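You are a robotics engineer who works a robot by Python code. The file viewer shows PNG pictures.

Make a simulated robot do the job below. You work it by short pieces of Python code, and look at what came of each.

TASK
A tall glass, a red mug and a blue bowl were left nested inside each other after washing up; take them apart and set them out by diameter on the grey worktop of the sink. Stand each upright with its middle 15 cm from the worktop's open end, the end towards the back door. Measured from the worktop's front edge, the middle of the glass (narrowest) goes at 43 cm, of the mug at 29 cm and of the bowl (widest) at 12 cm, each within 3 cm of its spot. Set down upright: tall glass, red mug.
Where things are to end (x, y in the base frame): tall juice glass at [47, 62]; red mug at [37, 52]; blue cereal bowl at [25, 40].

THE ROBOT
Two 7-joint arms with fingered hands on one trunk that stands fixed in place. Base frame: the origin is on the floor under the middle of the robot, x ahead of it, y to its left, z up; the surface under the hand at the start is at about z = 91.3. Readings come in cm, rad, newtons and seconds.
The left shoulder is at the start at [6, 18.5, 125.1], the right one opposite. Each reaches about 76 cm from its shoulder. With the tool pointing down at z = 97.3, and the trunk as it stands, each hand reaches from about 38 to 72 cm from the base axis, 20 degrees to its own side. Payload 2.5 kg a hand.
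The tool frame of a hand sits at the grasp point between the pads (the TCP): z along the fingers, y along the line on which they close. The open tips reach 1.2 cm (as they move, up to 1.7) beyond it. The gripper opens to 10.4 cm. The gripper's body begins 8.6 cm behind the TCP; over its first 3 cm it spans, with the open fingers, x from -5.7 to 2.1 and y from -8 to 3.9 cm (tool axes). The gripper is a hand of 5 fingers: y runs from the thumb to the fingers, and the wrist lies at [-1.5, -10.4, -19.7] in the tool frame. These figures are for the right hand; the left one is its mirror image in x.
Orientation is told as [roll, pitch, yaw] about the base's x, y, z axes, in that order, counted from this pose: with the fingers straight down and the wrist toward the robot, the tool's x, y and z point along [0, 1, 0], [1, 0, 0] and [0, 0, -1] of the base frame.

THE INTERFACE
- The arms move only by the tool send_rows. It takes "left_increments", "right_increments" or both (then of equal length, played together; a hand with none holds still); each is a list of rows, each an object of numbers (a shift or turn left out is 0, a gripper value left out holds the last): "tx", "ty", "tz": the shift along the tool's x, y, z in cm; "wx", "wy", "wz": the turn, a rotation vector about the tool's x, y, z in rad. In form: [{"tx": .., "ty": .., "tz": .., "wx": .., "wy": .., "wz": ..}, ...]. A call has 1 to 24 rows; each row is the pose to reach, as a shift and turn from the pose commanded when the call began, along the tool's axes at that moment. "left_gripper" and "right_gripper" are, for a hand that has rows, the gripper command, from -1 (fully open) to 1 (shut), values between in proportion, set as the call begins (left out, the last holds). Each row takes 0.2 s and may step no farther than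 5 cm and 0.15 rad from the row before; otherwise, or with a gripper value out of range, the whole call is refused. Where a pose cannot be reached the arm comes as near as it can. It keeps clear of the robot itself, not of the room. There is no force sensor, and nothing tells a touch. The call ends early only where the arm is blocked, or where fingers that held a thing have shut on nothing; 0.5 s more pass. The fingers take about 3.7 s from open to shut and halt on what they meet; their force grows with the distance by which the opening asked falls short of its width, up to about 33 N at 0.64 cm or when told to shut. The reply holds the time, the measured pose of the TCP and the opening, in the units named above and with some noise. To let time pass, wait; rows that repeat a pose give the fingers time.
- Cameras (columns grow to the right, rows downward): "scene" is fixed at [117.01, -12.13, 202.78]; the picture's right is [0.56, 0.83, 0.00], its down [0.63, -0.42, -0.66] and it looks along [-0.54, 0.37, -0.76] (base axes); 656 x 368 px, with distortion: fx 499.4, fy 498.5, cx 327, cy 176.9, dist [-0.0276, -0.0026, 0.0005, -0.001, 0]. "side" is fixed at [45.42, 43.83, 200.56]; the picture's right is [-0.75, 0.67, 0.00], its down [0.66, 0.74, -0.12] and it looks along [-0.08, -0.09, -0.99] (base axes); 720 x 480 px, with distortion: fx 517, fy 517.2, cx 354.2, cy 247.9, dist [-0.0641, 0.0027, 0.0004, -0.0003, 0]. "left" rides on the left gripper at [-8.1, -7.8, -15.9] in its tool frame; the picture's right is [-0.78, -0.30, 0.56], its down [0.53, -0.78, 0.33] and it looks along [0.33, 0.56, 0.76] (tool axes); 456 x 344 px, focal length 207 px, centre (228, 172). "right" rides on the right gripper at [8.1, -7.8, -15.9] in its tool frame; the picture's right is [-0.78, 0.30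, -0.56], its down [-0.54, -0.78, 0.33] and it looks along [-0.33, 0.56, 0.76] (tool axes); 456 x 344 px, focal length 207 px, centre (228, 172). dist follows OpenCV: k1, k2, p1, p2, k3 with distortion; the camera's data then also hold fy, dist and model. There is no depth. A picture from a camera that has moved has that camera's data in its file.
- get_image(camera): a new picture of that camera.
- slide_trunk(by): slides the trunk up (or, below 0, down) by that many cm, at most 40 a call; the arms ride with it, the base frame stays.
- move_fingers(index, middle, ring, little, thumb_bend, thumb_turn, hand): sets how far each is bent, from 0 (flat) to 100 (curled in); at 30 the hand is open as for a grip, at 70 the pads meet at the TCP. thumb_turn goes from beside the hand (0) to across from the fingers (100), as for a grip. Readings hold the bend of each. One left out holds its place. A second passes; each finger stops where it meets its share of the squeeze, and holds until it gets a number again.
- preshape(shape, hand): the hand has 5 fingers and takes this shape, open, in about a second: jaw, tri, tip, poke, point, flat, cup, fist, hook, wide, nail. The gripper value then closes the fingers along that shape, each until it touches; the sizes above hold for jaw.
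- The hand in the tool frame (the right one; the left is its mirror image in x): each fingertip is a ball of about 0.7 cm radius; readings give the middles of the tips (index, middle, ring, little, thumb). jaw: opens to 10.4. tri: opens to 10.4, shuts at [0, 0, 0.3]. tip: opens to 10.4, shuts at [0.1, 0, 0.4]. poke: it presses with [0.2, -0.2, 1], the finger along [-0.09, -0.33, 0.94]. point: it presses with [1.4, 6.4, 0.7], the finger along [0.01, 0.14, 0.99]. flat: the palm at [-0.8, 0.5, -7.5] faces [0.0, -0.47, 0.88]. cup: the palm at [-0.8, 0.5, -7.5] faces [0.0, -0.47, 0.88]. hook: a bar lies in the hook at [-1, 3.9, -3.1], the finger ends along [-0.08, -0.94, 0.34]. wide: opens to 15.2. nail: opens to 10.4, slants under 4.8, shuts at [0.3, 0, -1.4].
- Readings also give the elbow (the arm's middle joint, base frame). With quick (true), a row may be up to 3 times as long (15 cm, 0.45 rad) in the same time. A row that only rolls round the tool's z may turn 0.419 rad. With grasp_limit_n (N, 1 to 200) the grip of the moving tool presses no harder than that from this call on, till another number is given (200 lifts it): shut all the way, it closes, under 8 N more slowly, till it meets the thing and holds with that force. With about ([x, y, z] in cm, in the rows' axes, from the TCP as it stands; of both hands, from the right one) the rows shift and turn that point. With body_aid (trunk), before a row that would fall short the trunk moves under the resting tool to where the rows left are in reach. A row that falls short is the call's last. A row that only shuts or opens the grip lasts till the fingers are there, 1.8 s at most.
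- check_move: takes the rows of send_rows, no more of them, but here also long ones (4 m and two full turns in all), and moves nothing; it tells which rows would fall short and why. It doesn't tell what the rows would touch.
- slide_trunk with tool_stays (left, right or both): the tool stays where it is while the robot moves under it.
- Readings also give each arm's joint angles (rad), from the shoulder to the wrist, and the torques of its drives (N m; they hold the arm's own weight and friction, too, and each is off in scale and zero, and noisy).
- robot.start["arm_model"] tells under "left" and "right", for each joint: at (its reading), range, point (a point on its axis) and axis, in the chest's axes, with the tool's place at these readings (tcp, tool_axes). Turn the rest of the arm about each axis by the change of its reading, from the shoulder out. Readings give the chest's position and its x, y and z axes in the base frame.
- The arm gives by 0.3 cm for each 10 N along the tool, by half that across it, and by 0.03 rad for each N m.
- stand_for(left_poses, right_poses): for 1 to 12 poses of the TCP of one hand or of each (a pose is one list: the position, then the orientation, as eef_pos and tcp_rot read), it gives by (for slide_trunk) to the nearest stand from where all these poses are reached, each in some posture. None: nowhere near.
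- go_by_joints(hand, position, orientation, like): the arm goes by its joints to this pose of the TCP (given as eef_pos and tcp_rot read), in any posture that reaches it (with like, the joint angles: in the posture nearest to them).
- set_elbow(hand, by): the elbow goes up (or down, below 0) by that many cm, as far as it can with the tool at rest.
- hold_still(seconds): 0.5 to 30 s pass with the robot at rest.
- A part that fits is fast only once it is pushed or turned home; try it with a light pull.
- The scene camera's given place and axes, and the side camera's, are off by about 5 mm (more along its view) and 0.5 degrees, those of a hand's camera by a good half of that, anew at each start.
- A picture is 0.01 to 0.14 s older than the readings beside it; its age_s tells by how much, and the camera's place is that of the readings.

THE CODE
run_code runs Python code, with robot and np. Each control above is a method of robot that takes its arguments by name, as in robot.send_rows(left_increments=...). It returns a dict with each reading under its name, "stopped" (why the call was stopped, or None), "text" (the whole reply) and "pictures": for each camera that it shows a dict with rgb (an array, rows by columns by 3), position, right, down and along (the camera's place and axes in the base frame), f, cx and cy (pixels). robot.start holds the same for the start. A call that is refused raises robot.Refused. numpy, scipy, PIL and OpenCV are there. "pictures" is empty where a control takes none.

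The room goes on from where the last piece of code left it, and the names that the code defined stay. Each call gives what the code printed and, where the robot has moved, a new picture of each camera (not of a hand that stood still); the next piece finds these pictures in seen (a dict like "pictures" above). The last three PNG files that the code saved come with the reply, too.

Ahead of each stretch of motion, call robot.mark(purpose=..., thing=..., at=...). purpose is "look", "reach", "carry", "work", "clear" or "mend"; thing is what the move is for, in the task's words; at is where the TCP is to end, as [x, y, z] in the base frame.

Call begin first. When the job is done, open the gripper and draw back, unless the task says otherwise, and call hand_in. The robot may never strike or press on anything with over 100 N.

Request:
begin()

```text
The code runs in /workdir/runs/start0.
clock: 0.0
left_eef_pos: [31.13, 42.97, 121.81]
left_tcp_rot: [-0.001, 0.0, 0.001]
left_opening: 10.37
left_shape: jaw
left_bend: [30.0, 30.0, 30.0, 30.0, 30.0, 97.0]
left_fingertips: [[-0.56, 5.85, 0.24], [1.09, 5.85, 0.41], [2.8, 5.98, -0.02], [4.29, 5.76, -1.91], [0.01, -5.88, 0.24]]
left_joint angles: [-0.168, 1.318, 1.122, 1.899, 1.496, -1.901, 0.105]
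left_joint torques: [3.37, 8.04, 3.3, -0.31, -0.22, 0.62, 0.05]
left_elbow: [6.18, 45.18, 119.85]
right_eef_pos: [52.85, 4.0, 120.11]
right_tcp_rot: [0.001, -0.001, -0.001]
right_opening: 10.37
right_shape: jaw
right_bend: [30.0, 30.0, 30.0, 30.0, 30.0, 97.0]
right_fingertips: [[0.61, 5.82, 0.31], [-1.16, 5.88, 0.38], [-2.83, 5.84, 0.01], [-4.24, 5.71, -1.86], [-0.01, -5.88, 0.17]]
right_joint angles: [1.874, 0.143, -1.452, 1.3, -1.915, 1.545, -2.0]
right_joint torques: [10.42, 1.38, 3.97, -0.99, -0.8, -0.31, -0.05]
right_elbow: [31.76, -20.33, 132.98]
trunk travel left (down, up): [-64.6, 29.4]
chest position: [-0.03, 0.09, 125.1]
chest axes: [[1.0, 0.0002, 0.0], [-0.0002, 1.0, 0.0], [0.0, 0.0, 1.0]]
at 0 s; pictures: scene, right, left, side
```

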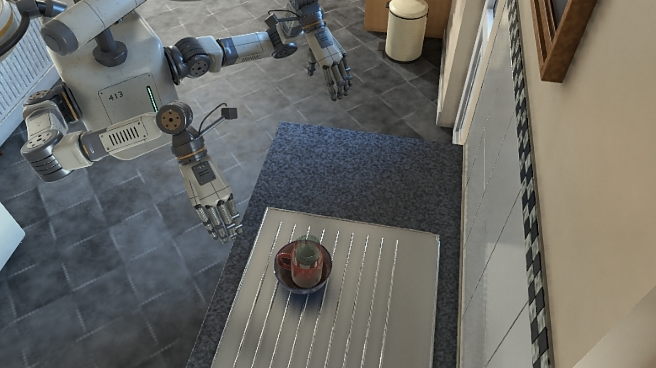

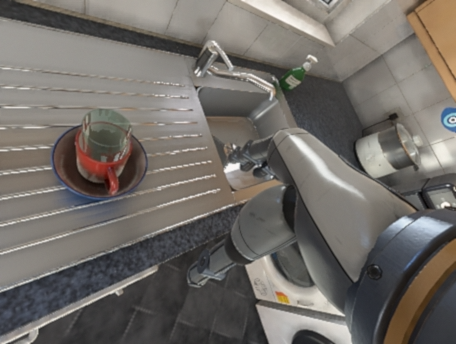

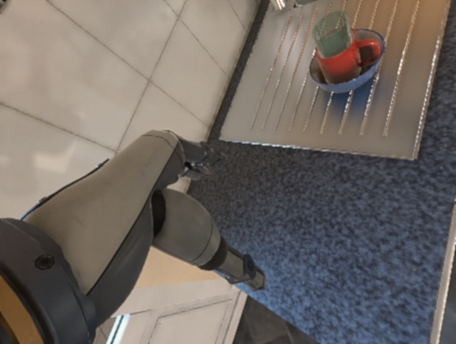

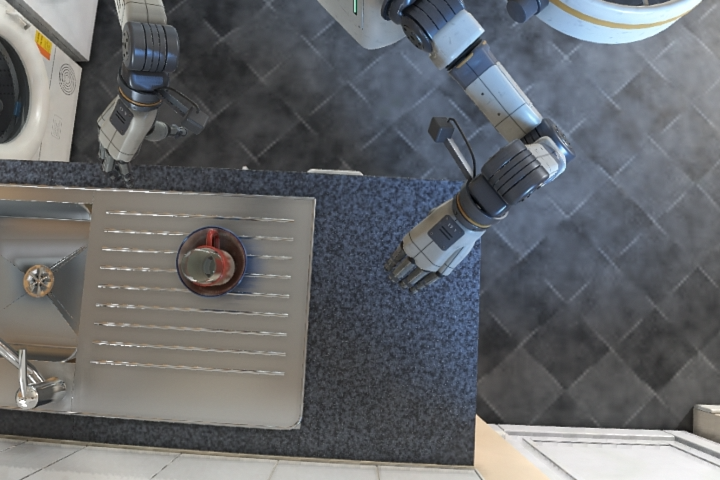

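```python
import cv2, json
from PIL import Image
S=robot.start
print(S.keys())
for k,p in S['pictures'].items():
    print(k,{a:(b if a!='rgb' else b.shape) for a,b in p.items()})
print(json.dumps(S['arm_model'],default=str))
def crop(p,box,s,name):
    im=Image.fromarray(p['rgb']).crop(box); im=im.resize((im.width*s,im.height*s),Image.BICUBIC); im.save(name)
P=S['pictures']
crop(P['side'],(162,212,262,312),9,'a.png')
crop(P['scene'],(255,215,355,315),9,'b.png')
crop(P['right'],(40,95,160,215),8,'c.png')
```

```text
dict_keys(['stopped', 'text', 'clock', 'left_eef_pos', 'left_tcp_rot', 'left_opening', 'left_shape', 'left_bend', 'left_fingertips', 'left_joint angles', 'left_joint torques', 'left_elbow', 'right_eef_pos', 'right_tcp_rot', 'right_opening', 'right_shape', 'right_bend', 'right_fingertips', 'right_joint angles', 'right_joint torques', 'right_elbow', 'trunk travel left (down, up)', 'chest position', 'chest axes', 'pictures', 'arm_model'])
scene {'position': array([117.01, -12.13, 202.78]), 'right': array([0.5596, 0.8287, 0.    ]), 'down': array([ 0.6258, -0.4226, -0.6556]), 'along': array([-0.5433,  0.3669, -0.7551]), 'f': 499.4, 'cx': 327.0, 'cy': 176.9, 'fy': 498.5, 'dist': array([-0.0276, -0.0026,  0.0005, -0.001 ,  0.    ]), 'model': 'radial', 'age_s': 0.085, 'rgb': (368, 656, 3)}
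right {'position': array([ 45.28,  12.02, 136.02]), 'right': array([ 0.2962, -0.7759,  0.557 ]), 'down': array([-0.7768, -0.535 , -0.3322]), 'along': array([ 0.5557, -0.3342, -0.7612]), 'f': 206.9, 'cx': 228.0, 'cy': 172.0, 'age_s': 0.027, 'rgb': (344, 456, 3)}
left {'position': array([ 23.41,  34.79, 137.83]), 'right': array([-0.2948, -0.7762, -0.5573]), 'down': array([-0.7775,  0.5339, -0.3323]), 'along': array([ 0.5555,  0.3353, -0.761 ]), 'f': 206.9, 'cx': 228.0, 'cy': 172.0, 'age_s': 0.037, 'rgb': (344, 456, 3)}
side {'position': array([ 45.42,  43.83, 200.56]), 'right': array([-0.7453,  0.6667,  0.    ]), 'down': array([ 0.6622,  0.7403, -0.1164]), 'along': array([-0.0776, -0.0867, -0.9932]), 'f': 517.0, 'cx': 354.2, 'cy': 247.9, 'fy': 517.2, 'dist': array([-0.0641,  0.0027,  0.0004, -0.0003,  0.    ]), 'model': 'radial', 'age_s': 0.116, 'rgb': (480, 720, 3)}
{"left": {"at": [-0.16738, 1.31807, 1.12172, 1.89927, 1.49557, -1.90101, 0.10507], "range": [[-1.15192, 2.96706], [-0.40143, 2.56563], [-2.56563, 2.56563], [0.03491, 2.51327], [-2.86234, 2.86234], [-2.00713, 2.00713], [-3.00197, 3.00197]], "point": [[6.0, 12.62, 0.0], [6.0, 18.5, 0.0], [5.66, 26.34, -2.0], [6.02, 45.09, -5.08], [10.94, 46.25, 1.82], [20.78, 44.49, 16.41], [24.09, 44.49, 12.02]], "axis": [[0.0, -1.0, 0.0], [0.986, 0.0, -0.1667], [0.0417, -0.9682, 0.2465], [0.8182, -0.1086, -0.5647], [-0.5563, 0.0991, -0.8251], [-0.0836, -0.9945, -0.0631], [-0.6018, -0.0001, 0.7986]], "slides": [false, false, false, false, false, false, false], "tcp": [31.22, 42.99, -3.31], "tool_axes": [[-0.0001, 1.0, 0.0], [1.0, 0.0001, 0.0], [0.0, 0.0, -1.0]]}, "right": {"at": [1.87379, 0.14347, -1.45124, 1.30027, -1.9155, 1.54392, -2.00067], "range": [[-1.15192, 2.96706], [-0.40143, 2.56563], [-2.56563, 2.56563], [0.03491, 2.51327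], [-2.86234, 2.86234], [-2.00713, 2.00713], [-3.00197, 3.00197]], "point": [[6.0, -12.62, 0.0], [6.0, -18.5, 0.0], [13.65, -19.66, 2.39], [31.71, -20.39, 8.28], [36.37, -13.63, 10.68], [42.54, 2.43, 14.73], [45.85, 2.44, 10.34]], "axis": [[0.0, -1.0, 0.0], [0.2983, 0.0, -0.9545], [0.9447, -0.1429, 0.2953], [-0.3125, -0.118, 0.9426], [0.3486, 0.9088, 0.2293], [-0.7261, 0.4166, -0.547], [0.6018, 0.0002, -0.7986]], "slides": [false, false, false, false, false, false, false], "tcp": [52.98, 3.94, -4.99], "tool_axes": [[-0.0003, 1.0, 0.0], [1.0, 0.0003, 0.0], [0.0, 0.0, -1.0]]}}
at 0 s; pictures: a.png, b.png, c.png
```

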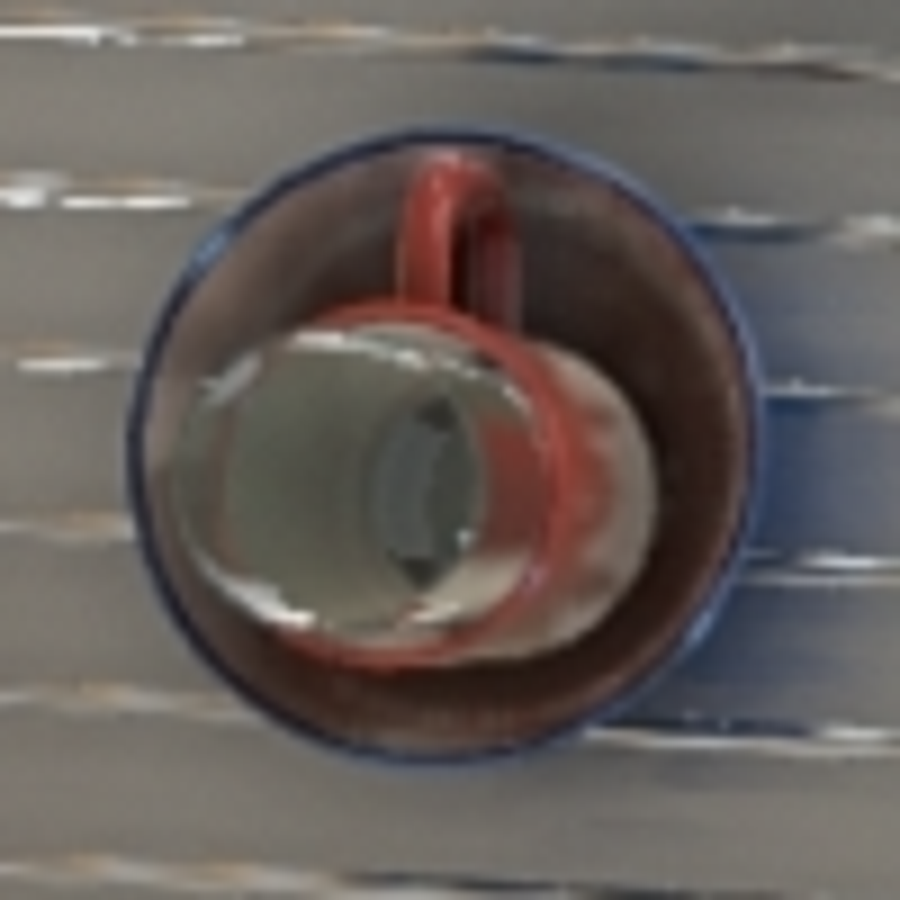

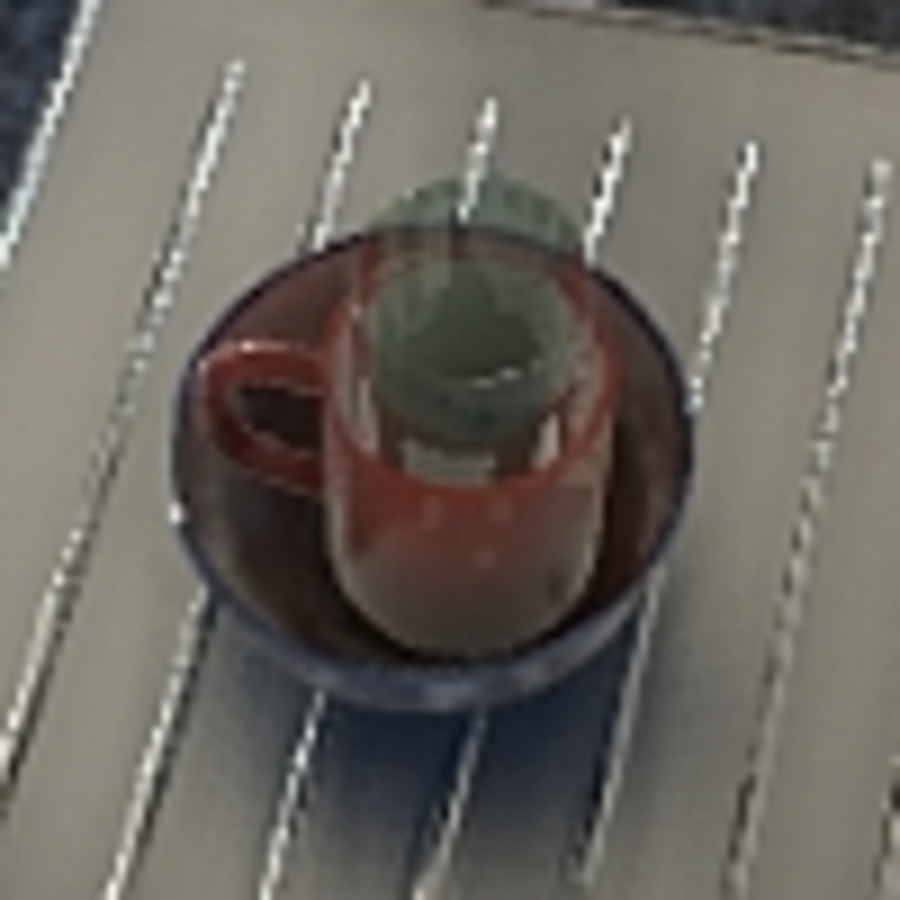

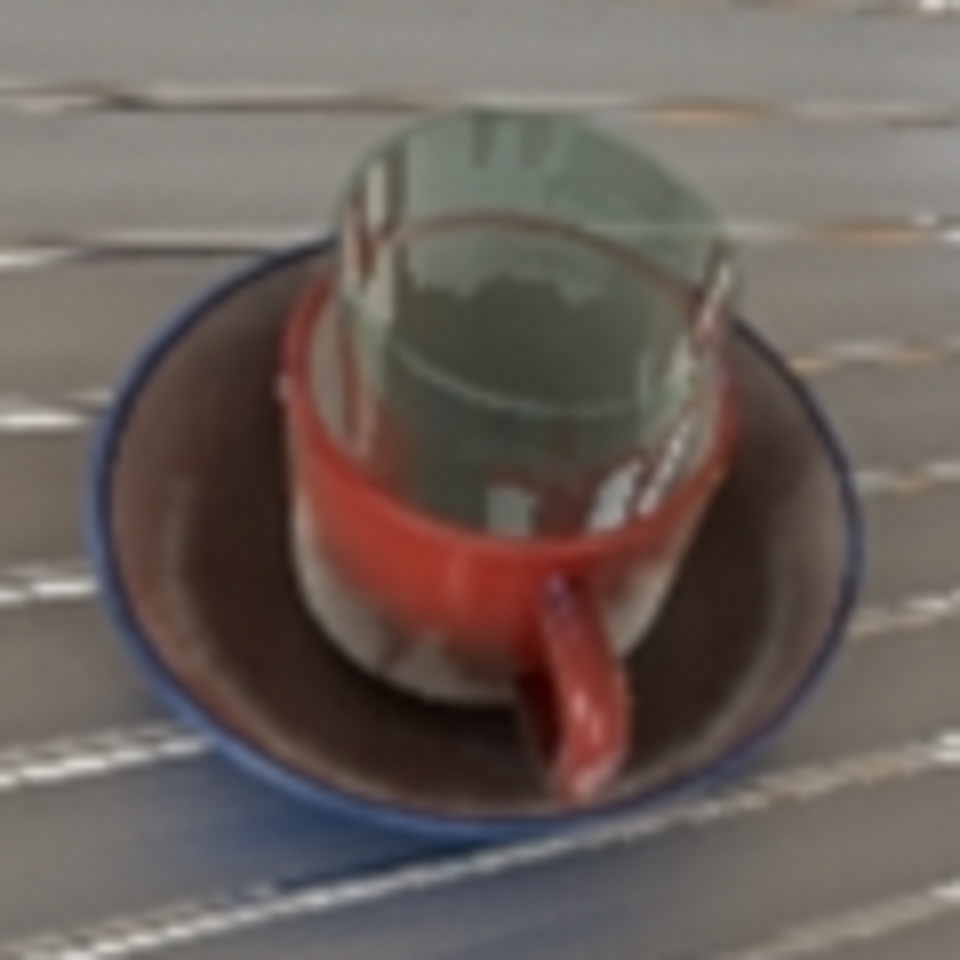

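```python
crop(P['left'],(295,0,395,100),9,'a.png')
crop(P['side'],(260,140,520,480),3,'b.png')
crop(P['scene'],(180,100,480,368),3,'c.png')
def proj(p,X):
    X=np.atleast_2d(np.array(X,float))-p['position']
    x=X@p['right'];y=X@p['down'];z=X@p['along']
    x=x/z;y=y/z
    if 'dist' in p:
        k1,k2,p1,p2,k3=p['dist'];r2=x*x+y*y
        f=1+k1*r2+k2*r2*r2+k3*r2**3
        x,y=x*f+2*p1*x*y+p2*(r2+2*x*x),y*f+p1*(r2+2*y*y)+2*p2*x*y
    return np.stack([p['cx']+p['f']*x,p['cy']+p.get('fy',p['f'])*y],1)
def ray(p,uv):
    uv=np.array(uv,float)
    K=np.array([[p['f'],0,p['cx']],[0,p.get('fy',p['f']),p['cy']],[0,0,1]])
    n=cv2.undistortPoints(uv.reshape(1,1,2),K,np.array(p.get('dist',np.zeros(5))))[0,0]
    d=n[0]*p['right']+n[1]*p['down']+p['along']
    return d/np.linalg.norm(d)
def onz(p,uv,z):
    d=ray(p,uv);return p['position']+d*(z-p['position'][2])/d[2]
def tri(obs):
    A=np.zeros((3,3));b=np.zeros(3)
    for p,uv in obs:
        d=ray(p,uv);M=np.eye(3)-np.outer(d,d);A+=M;b+=M@p['position']
    X=np.linalg.solve(A,b)
    return X,[np.round(proj(p,X)[0]-np.array(uv),1) for p,uv in obs]
print(tri([(P['side'],(315.5,197.5)),(P['scene'],(267,208)),(P['left'],(416,159))]))
print(tri([(P['side'],(300.5,428.5)),(P['scene'],(439.5,235)),(P['left'],(220,139.5))]))
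print(tri([(P['side'],(474,466)),(P['scene'],(463,144))]))
print(onz(P['scene'],(279,122),91.3))
for t in [(47,62),(37,52),(25,40)]: print(proj(P['side'],[*t,91.3]))
```

```text
(array([36.21096846, 20.70464266, 91.47708981]), [array([-1.1,  1.5]), array([-4.2, -0.7]), array([-6.8,  1.6])])
(array([70.58413411, 54.84366309, 90.92275682]), [array([-1.5,  1.3]), array([-2.9,  1.1]), array([-2. ,  1.2])])
(array([48.93559503, 84.95196026, 90.95933466]), [array([0.4, 2.8]), array([-1.7,  0.3])])
[ 8.27134359 42.36408873 91.3       ]
[[406.87240595 379.07188615]]
[[409.97932903 310.6991154 ]]
[[413.43243993 230.8745417 ]]
at 0 s; pictures: a.png, b.png, c.png
```

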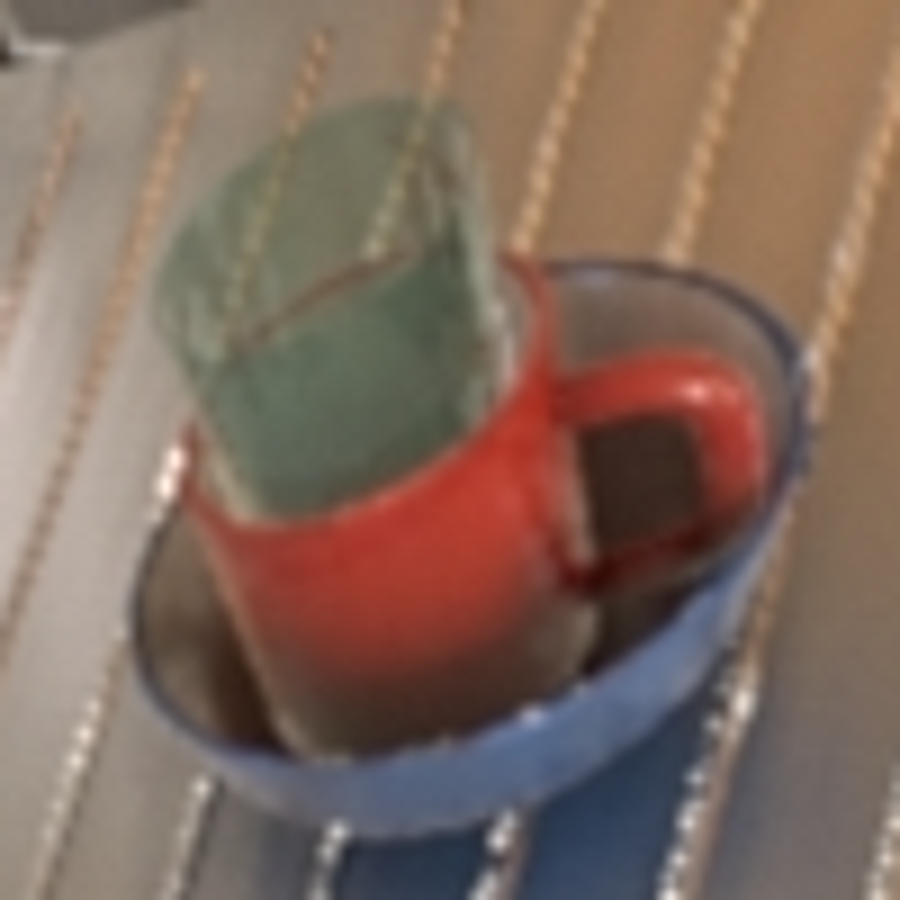

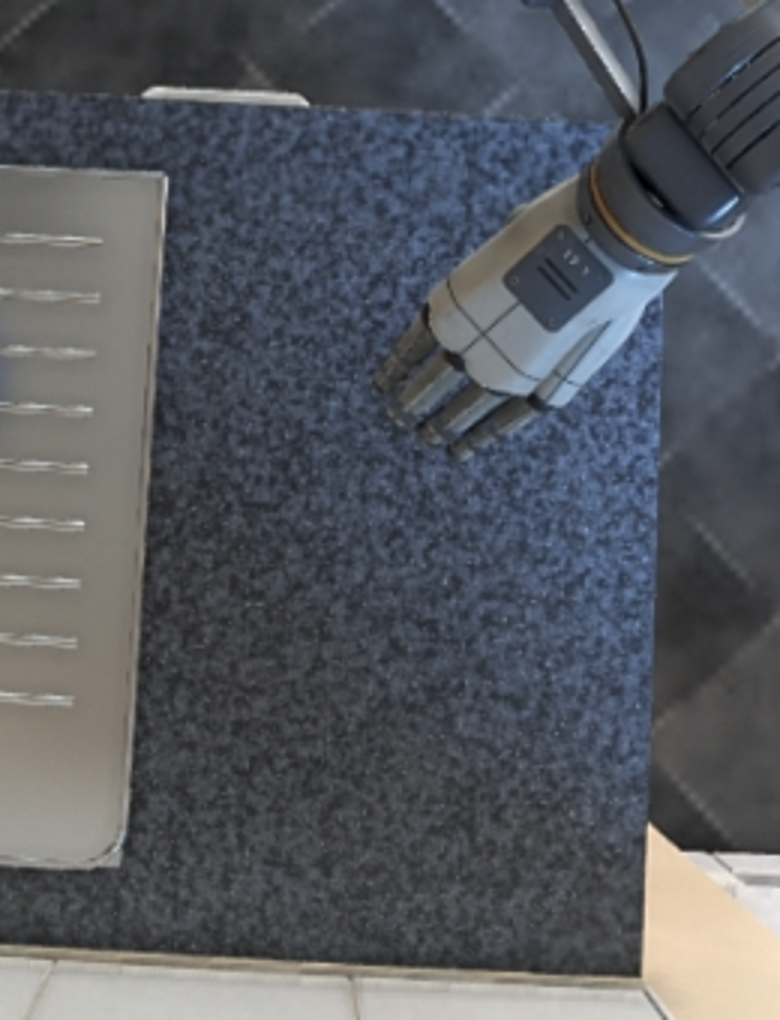

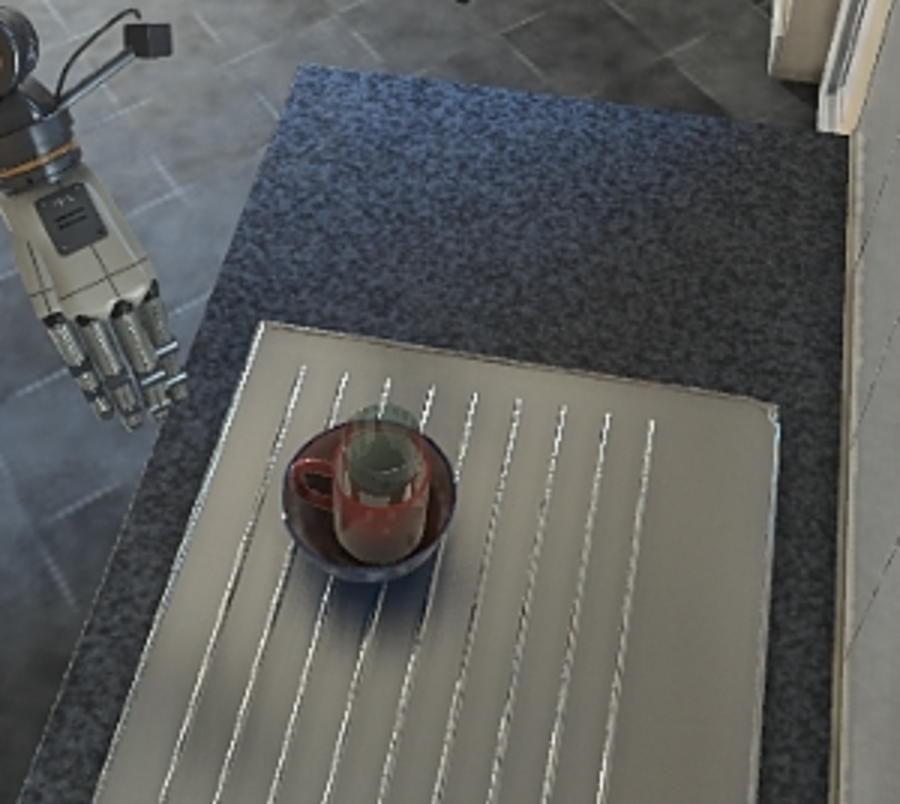

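```python
from scipy.optimize import least_squares
from scipy.spatial.transform import Rotation as Rot
def c2p(pts,o,s): return (np.array(pts,float)+0.5)/s-0.5+np.array(o)
obs={'bowl':{'side':c2p([(127,440),(440,124),(763,440),(430,770),(200,245),(703,642),(680,220)],(162,212),9),
 'scene':c2p([(170,450),(440,225),(697,450),(430,700)],(255,215),9),
 'right':c2p([(92,510),(863,550),(490,830),(330,238),(740,315),(205,740),(765,730)],(40,95),8),
 'left':c2p([(130,620),(600,258),(808,400),(300,775),(600,690)],(295,0),9)},
 'mug':{'side':c2p([(390,300),(572,480),(390,672),(207,480)],(162,212),9),
 'scene':c2p([(323,370),(620,370),(470,497),(470,245)],(255,215),9),
 'right':c2p([(282,370),(738,410),(540,558),(480,210)],(40,95),8),
 'left':c2p([(182,460),(270,535),(400,500),(555,320),(520,255),(330,285)],(295,0),9)},
 'glass':{'side':c2p([(168,480),(320,330),(485,480),(330,635)],(162,212),9),
 'scene':c2p([(470,172),(355,280),(588,280),(470,385)],(255,215),9),
 'right':c2p([(500,108),(335,230),(738,280),(560,415)],(40,95),8),
 'left':c2p([(155,290),(400,95),(465,130),(215,365)],(295,0),9)}}
pts=[{'side':c2p((166,174),(260,140),3),'scene':c2p((263,322),(180,100),3),'left':np.array((416,159.))},
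     {'side':c2p((121,867),(260,140),3),'scene':c2p((779,404),(180,100),3),'left':np.array((220,139.5))},
     {'side':c2p((642,976),(260,140),3),'scene':c2p((848,134),(180,100),3)}]
cams=['side','scene','right','left']
def adj(p,d):
    q=dict(p);R=Rot.from_rotvec(d[3:]).as_matrix()
    q['position']=p['position']+d[:3]
    for k in('right','down','along'): q[k]=R@p[k]
    return q
th=np.linspace(0,2*np.pi,720)
def circ(c): return np.stack([c[0]+c[3]*np.cos(th),c[1]+c[3]*np.sin(th),c[2]+0*th],1)
def cres(p,c,uvs):
    r=[]
    for uv in uvs:
        X=onz(p,uv,c[2]);d=X[:2]-c[:2];n=np.linalg.norm(d);a=d/n
        Y=np.array([*(c[:2]+a*c[3]),c[2]]);T=Y+np.array([-a[1],a[0],0])*0.01
        y,t=proj(p,[Y,T]);t=(t-y);t/=np.linalg.norm(t)
        r.append(t[0]*(uv-y)[1]-t[1]*(uv-y)[0])
    return r
def res(x):
    r=[];C={}
    for i,k in enumerate(cams):
        d=x[12+6*i:18+6*i];C[k]=adj(P[k],d);s=1 if i<2 else 0.55
        r+=list(d[:3]/(0.45*s))+list(d[3:]/(0.007*s))
    for j,o in enumerate(obs):
        for k in cams: r+=list(np.array(cres(C[k],x[4*j:4*j+4],obs[o][k]))/0.5)
    for j,o in enumerate(pts):
        X=x[36+3*j:39+3*j]
        for k in o: r+=list((proj(C[k],X)[0]-o[k])/1.0)
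        r.append((X[2]-(91.5 if j<2 else 91.3))/0.3)
    return np.array(r)
x0=np.r_[60,16,97,7.5,60,16,102,4,60,16,106,3,np.zeros(24),36,20,91.5,70,55,91.5,49,85,91.3]
sol=least_squares(res,x0);x=sol.x
np.set_printoptions(precision=3,suppress=True,linewidth=150)
print(x[:12].reshape(3,4));print(x[12:36].reshape(4,6));print(x[36:].reshape(-1,3));print(sol.cost,len(sol.fun))
print(np.sqrt(np.diag(np.linalg.inv(sol.jac.T@sol.jac)))[:12])
CAL={k:x[12+6*i:18+6*i] for i,k in enumerate(cams)}
C={k:adj(P[k],CAL[k]) for k in cams}
def overlay(p,box,s,curves):
    im=np.array(Image.fromarray(p['rgb']).crop(box).resize(((box[2]-box[0])*s,(box[3]-box[1])*s),Image.BICUBIC))
    for X in curves:
        uv=(proj(p,X)-np.array(box[:2])+0.5)*s-0.5
        for u in uv[::max(1,len(uv)//60)]: cv2.circle(im,(int(round(u[0])),int(round(u[1]))),1,(255,255,0),-1)
    return im
cv=[circ(x[4*j:4*j+4]) for j in range(3)]
ims=[overlay(C['side'],(162,212,262,312),6,cv),overlay(C['scene'],(255,215,355,315),6,cv),overlay(C['right'],(40,95,160,215),5,cv),overlay(C['left'],(295,0,395,100),6,cv)]
Image.fromarray(np.vstack([np.hstack(ims[:2]),np.hstack(ims[2:])])).save('a.png')
print(onz(C['scene'],c2p((299,66),(180,100),3),91.3))
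for q in [(0,91),(600,124),(662,330),(642,976)]: print(onz(C['side'],c2p(q,(260,140),3),91.3))
print('handle',tri([(C['side'],c2p((440,160),(162,212),9)),(C['scene'],c2p((200,375),(255,215),9)),(C['right'],c2p((595,760),(40,95),8)),(C['left'],c2p((745,385),(295,0),9))]))
```

```text
[[ 60.838  17.623  97.426   7.2  ]
 [ 61.582  18.477 101.694   3.894]
 [ 61.777  18.679 106.045   3.15 ]]
[[ 0.061 -0.313 -0.452  0.002 -0.002  0.001]
 [ 0.06  -0.054  0.013 -0.005  0.003  0.005]
 [-0.112 -0.235  0.311 -0.002 -0.001 -0.   ]
 [ 0.076  0.346 -0.101  0.007 -0.001  0.001]]
[[36.109 20.573 91.454]
 [70.262 54.621 91.448]
 [48.721 83.894 91.285]]
32.886292997919426 100
[0.217 0.208 0.224 0.035 0.215 0.202 0.208 0.028 0.211 0.198 0.196 0.026]
[ 7.547 41.507 91.3  ]
[41.12   7.924 91.3  ]
[10.501 38.53  91.3  ]
[17.418 52.346 91.3  ]
[48.724 83.911 91.3  ]
handle (array([56.439, 13.2  , 99.497]), [array([ 0.3, -0.3]), array([ 0.4, -0.4]), array([ 1.6, -0.9]), array([0.4, 0.8])])
at 0 s; pictures: a.png
```

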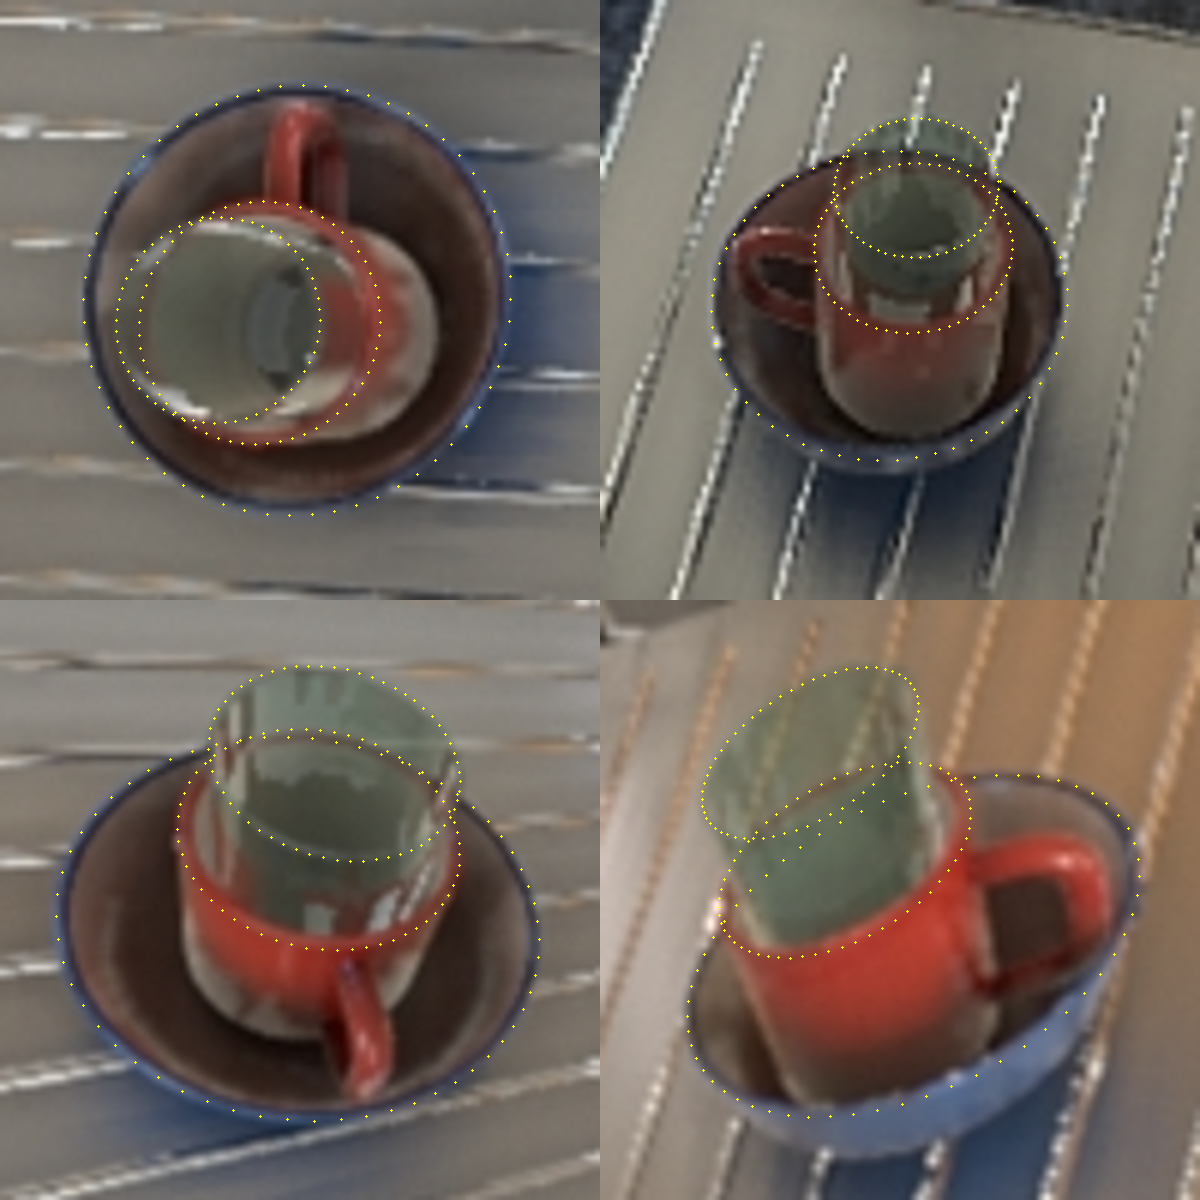

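```python
GL,MU,BO=x[8:12].copy(),x[4:8].copy(),x[0:4].copy()
R0=np.array([[0,1,0],[1,0,0],[0,0,-1.]])
def RR(rpy): return Rot.from_euler('xyz',rpy).as_matrix()@R0
def rpy(R): return Rot.from_matrix(R@R0.T).as_euler('xyz')
def RY(yaw,pitch=0,roll=0): return RR(np.radians([roll,pitch,yaw]))
cmd={'left':(np.array([31.19,43.0,121.8]),R0.copy()),'right':(np.array([52.93,3.97,120.11]),R0.copy())}
def torows(h,poses):
    p0,Rc=cmd[h];rows=[]
    for p,R in poses:
        t=Rc.T@(np.array(p,float)-p0);w=Rot.from_matrix(Rc.T@R).as_rotvec()
        rows.append(dict(zip(['tx','ty','tz','wx','wy','wz'],map(float,np.r_[t,w]))))
    return rows
AM=S['arm_model']
def fk(h,q,chest=np.array([0,0,125.1])):
    m=AM[h];R=np.eye(3);t=np.zeros(3);J=[]
    for i in range(7):
        a=np.array(m['axis'][i]);a=a/np.linalg.norm(a);c=np.array(m['point'][i])
        J.append(R@c+t+chest)
        Ri=Rot.from_rotvec(a*(q[i]-m['at'][i])).as_matrix()
        t=R@(c-Ri@c)+t;R=R@Ri
    return R@np.array(m['tcp'])+t+chest,R@np.array(m['tool_axes']).T,np.array(J)
for y0,y1 in [(-20,30),(0,40),(-10,25)]:
    poses=[((61.8,18.7,113),RY(y0)),((61.8,18.7,104),RY(y0)),((61.8,18.7,116),RY(y0)),((55,42,113),RY((y0+y1)/2)),((47.4,62,106),RY(y1)),((47.4,62,102),RY(y1)),((47.4,62,111),RY(y1)),
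       ((61.6,18.5,108),RY(y0)),((61.6,18.5,99.7),RY(y0)),((61.6,18.5,108),RY(y0)),((37.4,52,104),RY(y1)),((37.4,52,98.5),RY(y1)),((37.4,52,109),RY(y1))]
    r=robot.check_move(left_increments=torows('left',poses),right_increments=torows('right',[((49,-15,118),RY(30))]*len(poses)))
    print(y0,y1,r)
```

```text
-20 30 {'stopped': None, 'text': 'left hand would fall short: row 2, 3, 8, 9, 10, 11, 13 (row 2: joint 1, 2 at its end (1 is at the shoulder); short by 5.4 cm and 0.0 rad; another posture of the arm reaches the last pose; with body_aid the robot looks for a place from which the rows are in reach)\nleft fingertips at the last pose, as now bent (base frame): [[42.8, 54.4, 108.6], [42.0, 55.9, 108.5], [41.2, 57.4, 108.9], [40.2, 58.6, 110.8], [32.3, 49.0, 108.7]]\nright fingertips at the last pose, as now bent (base frame): [[53.8, -11.6, 117.7], [54.7, -13.0, 117.6], [55.6, -14.5, 118.0], [56.1, -15.9, 119.9], [43.9, -18.0, 117.8]]', 'left hand would fall short': 'row 2, 3, 8, 9, 10, 11, 13 (row 2: joint 1, 2 at its end (1 is at the shoulder); short by 5.4 cm and 0.0 rad; another posture of the arm reaches the last pose; with body_aid the robot looks for a place from which the rows are in reach)', 'left fingertips at the last pose, as now bent (base frame)': [[42.8, 54.4, 108.6], [42.0, 55.9, 108.5], [41.2, 57.4, 108.9], [40.2, 58.6, 110.8], [32.3, 49.0, 108.7]], 'right fingertips at the last pose, as now bent (base frame)': [[53.8, -11.6, 117.7], [54.7, -13.0, 117.6], [55.6, -14.5, 118.0], [56.1, -15.9, 119.9], [43.9, -18.0, 117.8]], 'pictures': {}}
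0 40 {'stopped': None, 'text': 'left hand would fall short: row 2, 3, 8, 9, 10 (row 2: joint 1, 2 at its end (1 is at the shoulder); short by 6.8 cm and 0.0 rad; another posture of the arm reaches the last pose; with body_aid the robot looks for a place from which the rows are in reach)\nleft fingertips at the last pose, as now bent (base frame): [[42.3, 55.3, 108.6], [41.2, 56.6, 108.5], [40.2, 58.0, 108.9], [39.0, 59.0, 110.8], [32.9, 48.2, 108.7]]\nright fingertips at the last pose, as now bent (base frame): [[53.8, -11.6, 117.7], [54.7, -13.0, 117.6], [55.6, -14.5, 118.0], [56.1, -15.9, 119.9], [43.9, -18.0, 117.8]]', 'left hand would fall short': 'row 2, 3, 8, 9, 10 (row 2: joint 1, 2 at its end (1 is at the shoulder); short by 6.8 cm and 0.0 rad; another posture of the arm reaches the last pose; with body_aid the robot looks for a place from which the rows are in reach)', 'left fingertips at the last pose, as now bent (base frame)': [[42.3, 55.3, 108.6], [41.2, 56.6, 108.5], [40.2, 58.0, 108.9], [39.0, 59.0, 110.8], [32.9, 48.2, 108.7]], 'right fingertips at the last pose, as now bent (base frame)': [[53.8, -11.6, 117.7], [54.7, -13.0, 117.6], [55.6, -14.5, 118.0], [56.1, -15.9, 119.9], [43.9, -18.0, 117.8]], 'pictures': {}}
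-10 25 {'stopped': None, 'text': 'left hand would fall short: row 2, 3, 8, 9, 10 (row 2: joint 1, 2 at its end (1 is at the shoulder); short by 4.5 cm and 0.0 rad; another posture of the arm reaches the last pose; with body_aid the robot looks for a place from which the rows are in reach)\nleft fingertips at the last pose, as now bent (base frame): [[42.9, 53.9, 108.6], [42.3, 55.5, 108.5], [41.7, 57.1, 108.9], [40.8, 58.3, 110.8], [32.1, 49.5, 108.7]]\nright fingertips at the last pose, as now bent (base frame): [[53.8, -11.6, 117.7], [54.7, -13.0, 117.6], [55.6, -14.5, 118.0], [56.1, -15.9, 119.9], [43.9, -18.0, 117.8]]', 'left hand would fall short': 'row 2, 3, 8, 9, 10 (row 2: joint 1, 2 at its end (1 is at the shoulder); short by 4.5 cm and 0.0 rad; another posture of the arm reaches the last pose; with body_aid the robot looks for a place from which the rows are in reach)', 'left fingertips at the last pose, as now bent (base frame)': [[42.9, 53.9, 108.6], [42.3, 55.5, 108.5], [41.7, 57.1, 108.9], [40.8, 58.3, 110.8], [32.1, 49.5, 108.7]], 'right fingertips at the last pose, as now bent (base frame)': [[53.8, -11.6, 117.7], [54.7, -13.0, 117.6], [55.6, -14.5, 118.0], [56.1, -15.9, 119.9], [43.9, -18.0, 117.8]], 'pictures': {}}
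at 0 s; pictures: scene, side
```

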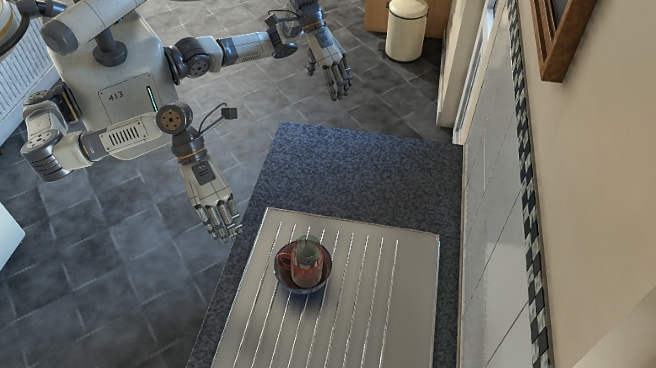

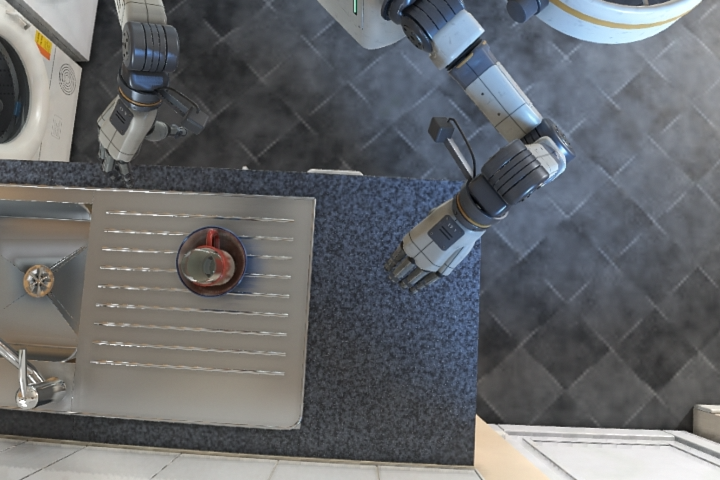

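```python
crop(P['scene'],(160,100,280,250),6,'a.png')
crop(P['side'],(85,70,215,200),7,'b.png')
crop(P['left'],(90,110,290,310),4,'c.png')
```

```text
at 0 s; pictures: a.png, b.png, c.png
```

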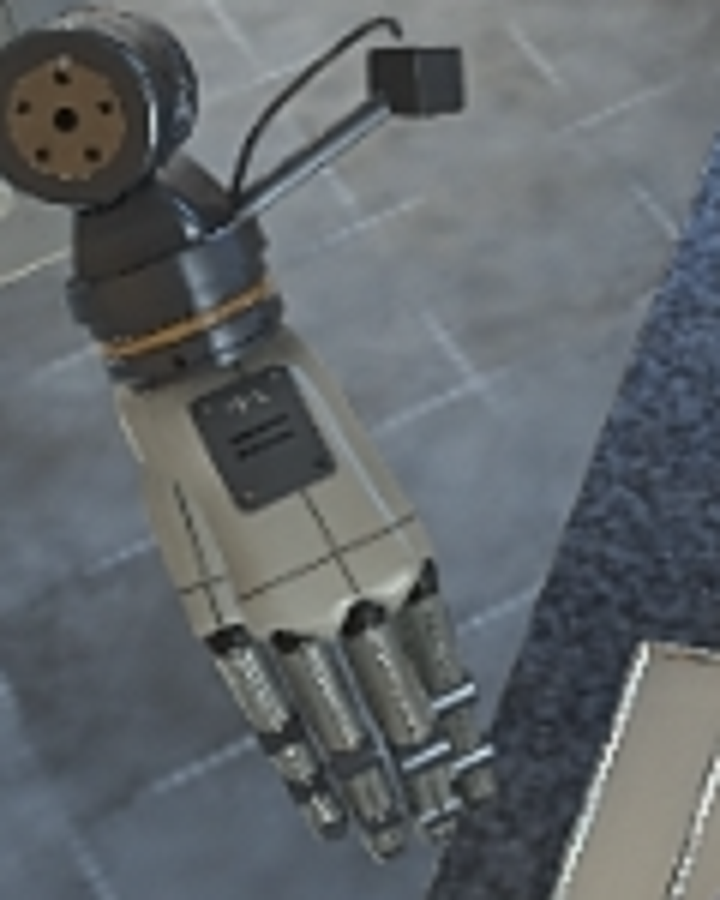

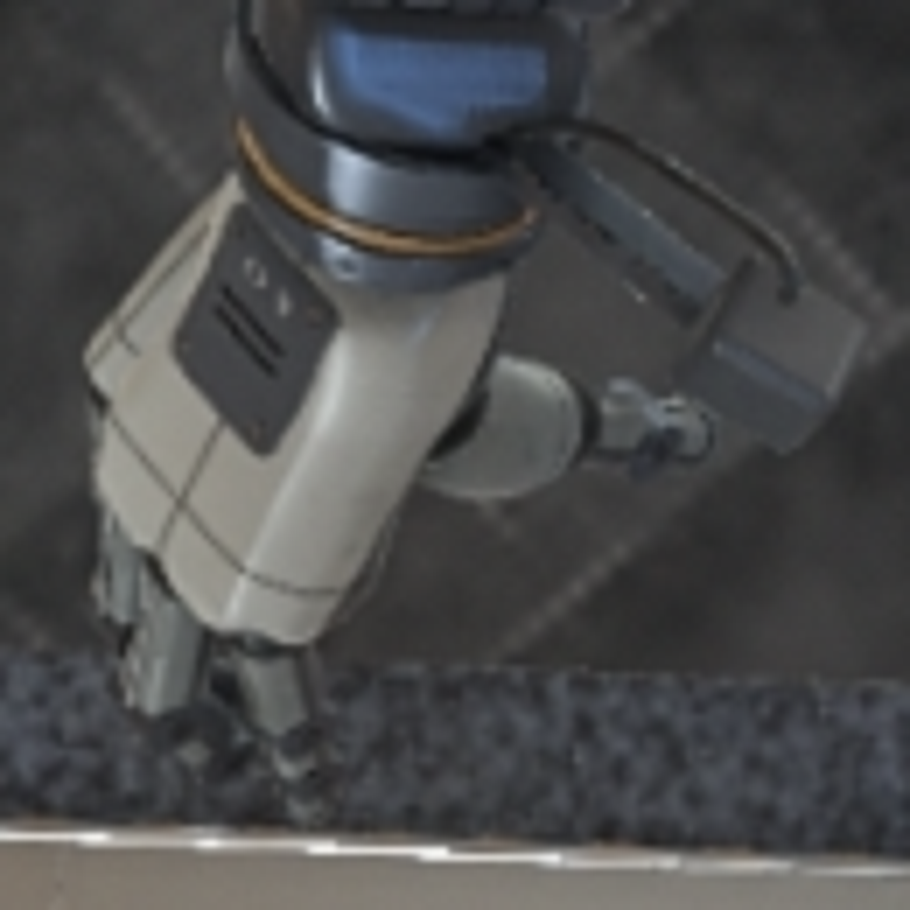

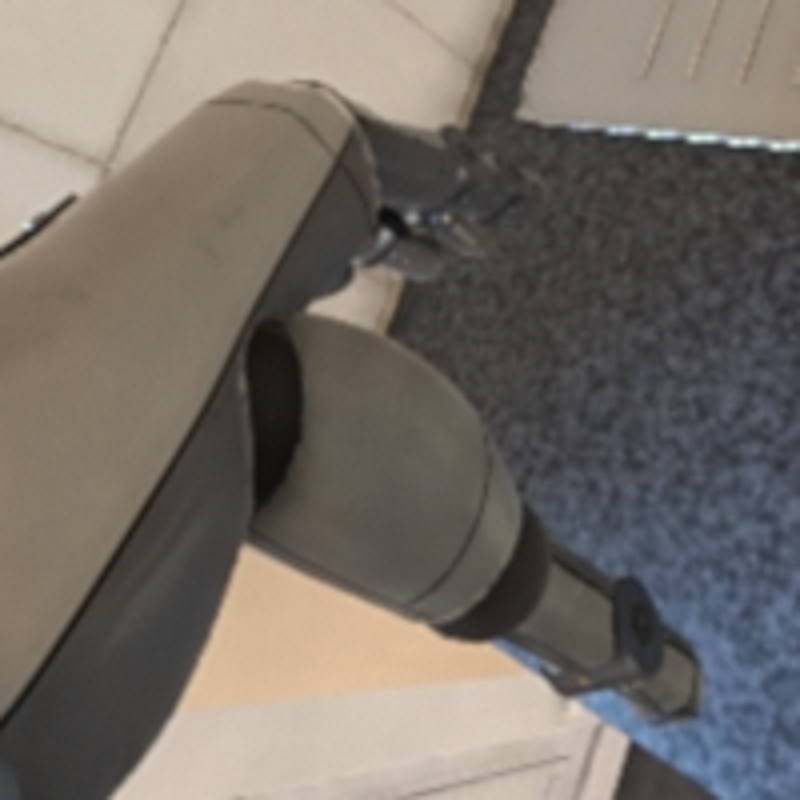

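```python
def ik(h,p,R,q0,chest=np.array([0,0,125.1]),w=0.02):
    rg=np.array(AM[h]['range'])
    def f(q):
        a,b,J=fk(h,q,chest)
        return np.r_[(a-p),30*Rot.from_matrix(R.T@b).as_rotvec(),w*(q-q0)]
    s=least_squares(f,np.clip(q0,rg[:,0]+1e-3,rg[:,1]-1e-3),bounds=(rg[:,0],rg[:,1]))
    return s.x,np.linalg.norm(s.fun[:6])
qs=np.array(AM['left']['at'])
for p,y in [((61.8,18.7,113),-20),((61.8,18.7,104),-20),((61.8,18.7,104),0),((61.8,18.7,99.7),-10),((47.4,62,102),30),((37.4,52,98.5),30)]:
    q,e=ik('left',np.array(p),RY(y),np.array([1.2,0.5,-0.5,1.0,1.5,-1.3,0]))
    print(p,y,q,round(e,3),fk('left',q)[2][[3,5]].ravel())
def chk(poses,h='left'):
    r=robot.check_move(**{h+'_increments':torows(h,poses)});return r['text'].split('\n')[0]
for poses in [[((61.8,18.7,113),RY(-10))],
              [((61.8,18.7,104),RY(-10))],
              [((45,38,114),RY(0)),((61.8,18.7,111),RY(-10)),((61.8,18.7,104),RY(-10))],
              [((40,36,115),RY(0)),((61.8,18.7,111),RY(0)),((61.8,18.7,104),RY(0))],
              [((40,36,115),RY(15)),((61.8,18.7,111),RY(0)),((61.8,18.7,104),RY(0))],
              [((40,30,120),RY(0)),((61.8,18.7,111),RY(0)),((61.8,18.7,104),RY(0))],
              [((35,40,110),RY(0)),((61.8,18.7,111),RY(0)),((61.8,18.7,104),RY(0))]]:
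    print(chk(poses))
print(robot.stand_for(left_poses=[[61.8,18.7,104,0,0,-0.2],[61.8,18.7,116,0,0,-0.2],[61.8,18.7,99.5,0,0,-0.2],[47.4,62,102,0,0,0.6],[37.4,52,98.5,0,0,0.6]])['text'])
```

```text
(61.8, 18.7, 113) -20 [ 1.371  0.52  -0.805  1.089  1.045 -1.402  0.022] 0.0 [ 29.94   30.662 121.664  52.503  23.681 132.72 ]
(61.8, 18.7, 104) -20 [ 1.165  0.543 -0.808  1.138  0.991 -1.23   0.022] 0.0 [ 28.471  31.203 116.943  52.503  23.681 123.72 ]
(61.8, 18.7, 104) 0 [ 1.143  0.516 -0.829  1.244  0.727 -1.326  0.481] 0.0 [ 28.596  30.53  116.294  51.36   20.202 123.72 ]
(61.8, 18.7, 99.7) -10 [ 1.065  0.527 -0.821  1.181  0.818 -1.173  0.255] 0.0 [ 27.713  30.813 114.621  51.78   21.991 119.42 ]
(47.4, 62, 102) 30 [ 0.968  1.17  -0.596  0.752  1.139 -1.029 -0.034] 0.0 [ 16.47   42.917 119.901  37.608  58.08  121.72 ]
(37.4, 52, 98.5) 30 [ 0.893  1.777 -1.273  1.739  1.159 -0.658  0.798] 0.0 [  3.53   45.319 127.844  27.608  48.081 118.22 ]
every row is in reach
left hand would fall short: row 1 (row 1: joint 1, 2 at its end (1 is at the shoulder); short by 1.5 cm and 0.0 rad; another posture of the arm reaches the last pose; with body_aid the robot looks for a place from which the rows are in reach)
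left hand would fall short: row 3 (row 3: joint 1, 2 at its end (1 is at the shoulder); short by 4.7 cm and 0.0 rad; another posture of the arm reaches the last pose; with body_aid the robot looks for a place from which the rows are in reach)
left hand would fall short: row 3 (row 3: joint 1, 2 at its end (1 is at the shoulder); short by 7.0 cm and 0.0 rad; another posture of the arm reaches the last pose; with body_aid the robot looks for a place from which the rows are in reach)
left hand would fall short: row 3 (row 3: joint 1, 2 at its end (1 is at the shoulder); short by 7.0 cm and 0.0 rad; another posture of the arm reaches the last pose; with body_aid the robot looks for a place from which the rows are in reach)
left hand would fall short: row 3 (row 3: joint 1, 2 at its end (1 is at the shoulder); short by 7.0 cm and 0.0 rad; another posture of the arm reaches the last pose; with body_aid the robot looks for a place from which the rows are in reach)
every row is in reach
by: 0.0
at 0 s; pictures: scene, side
```

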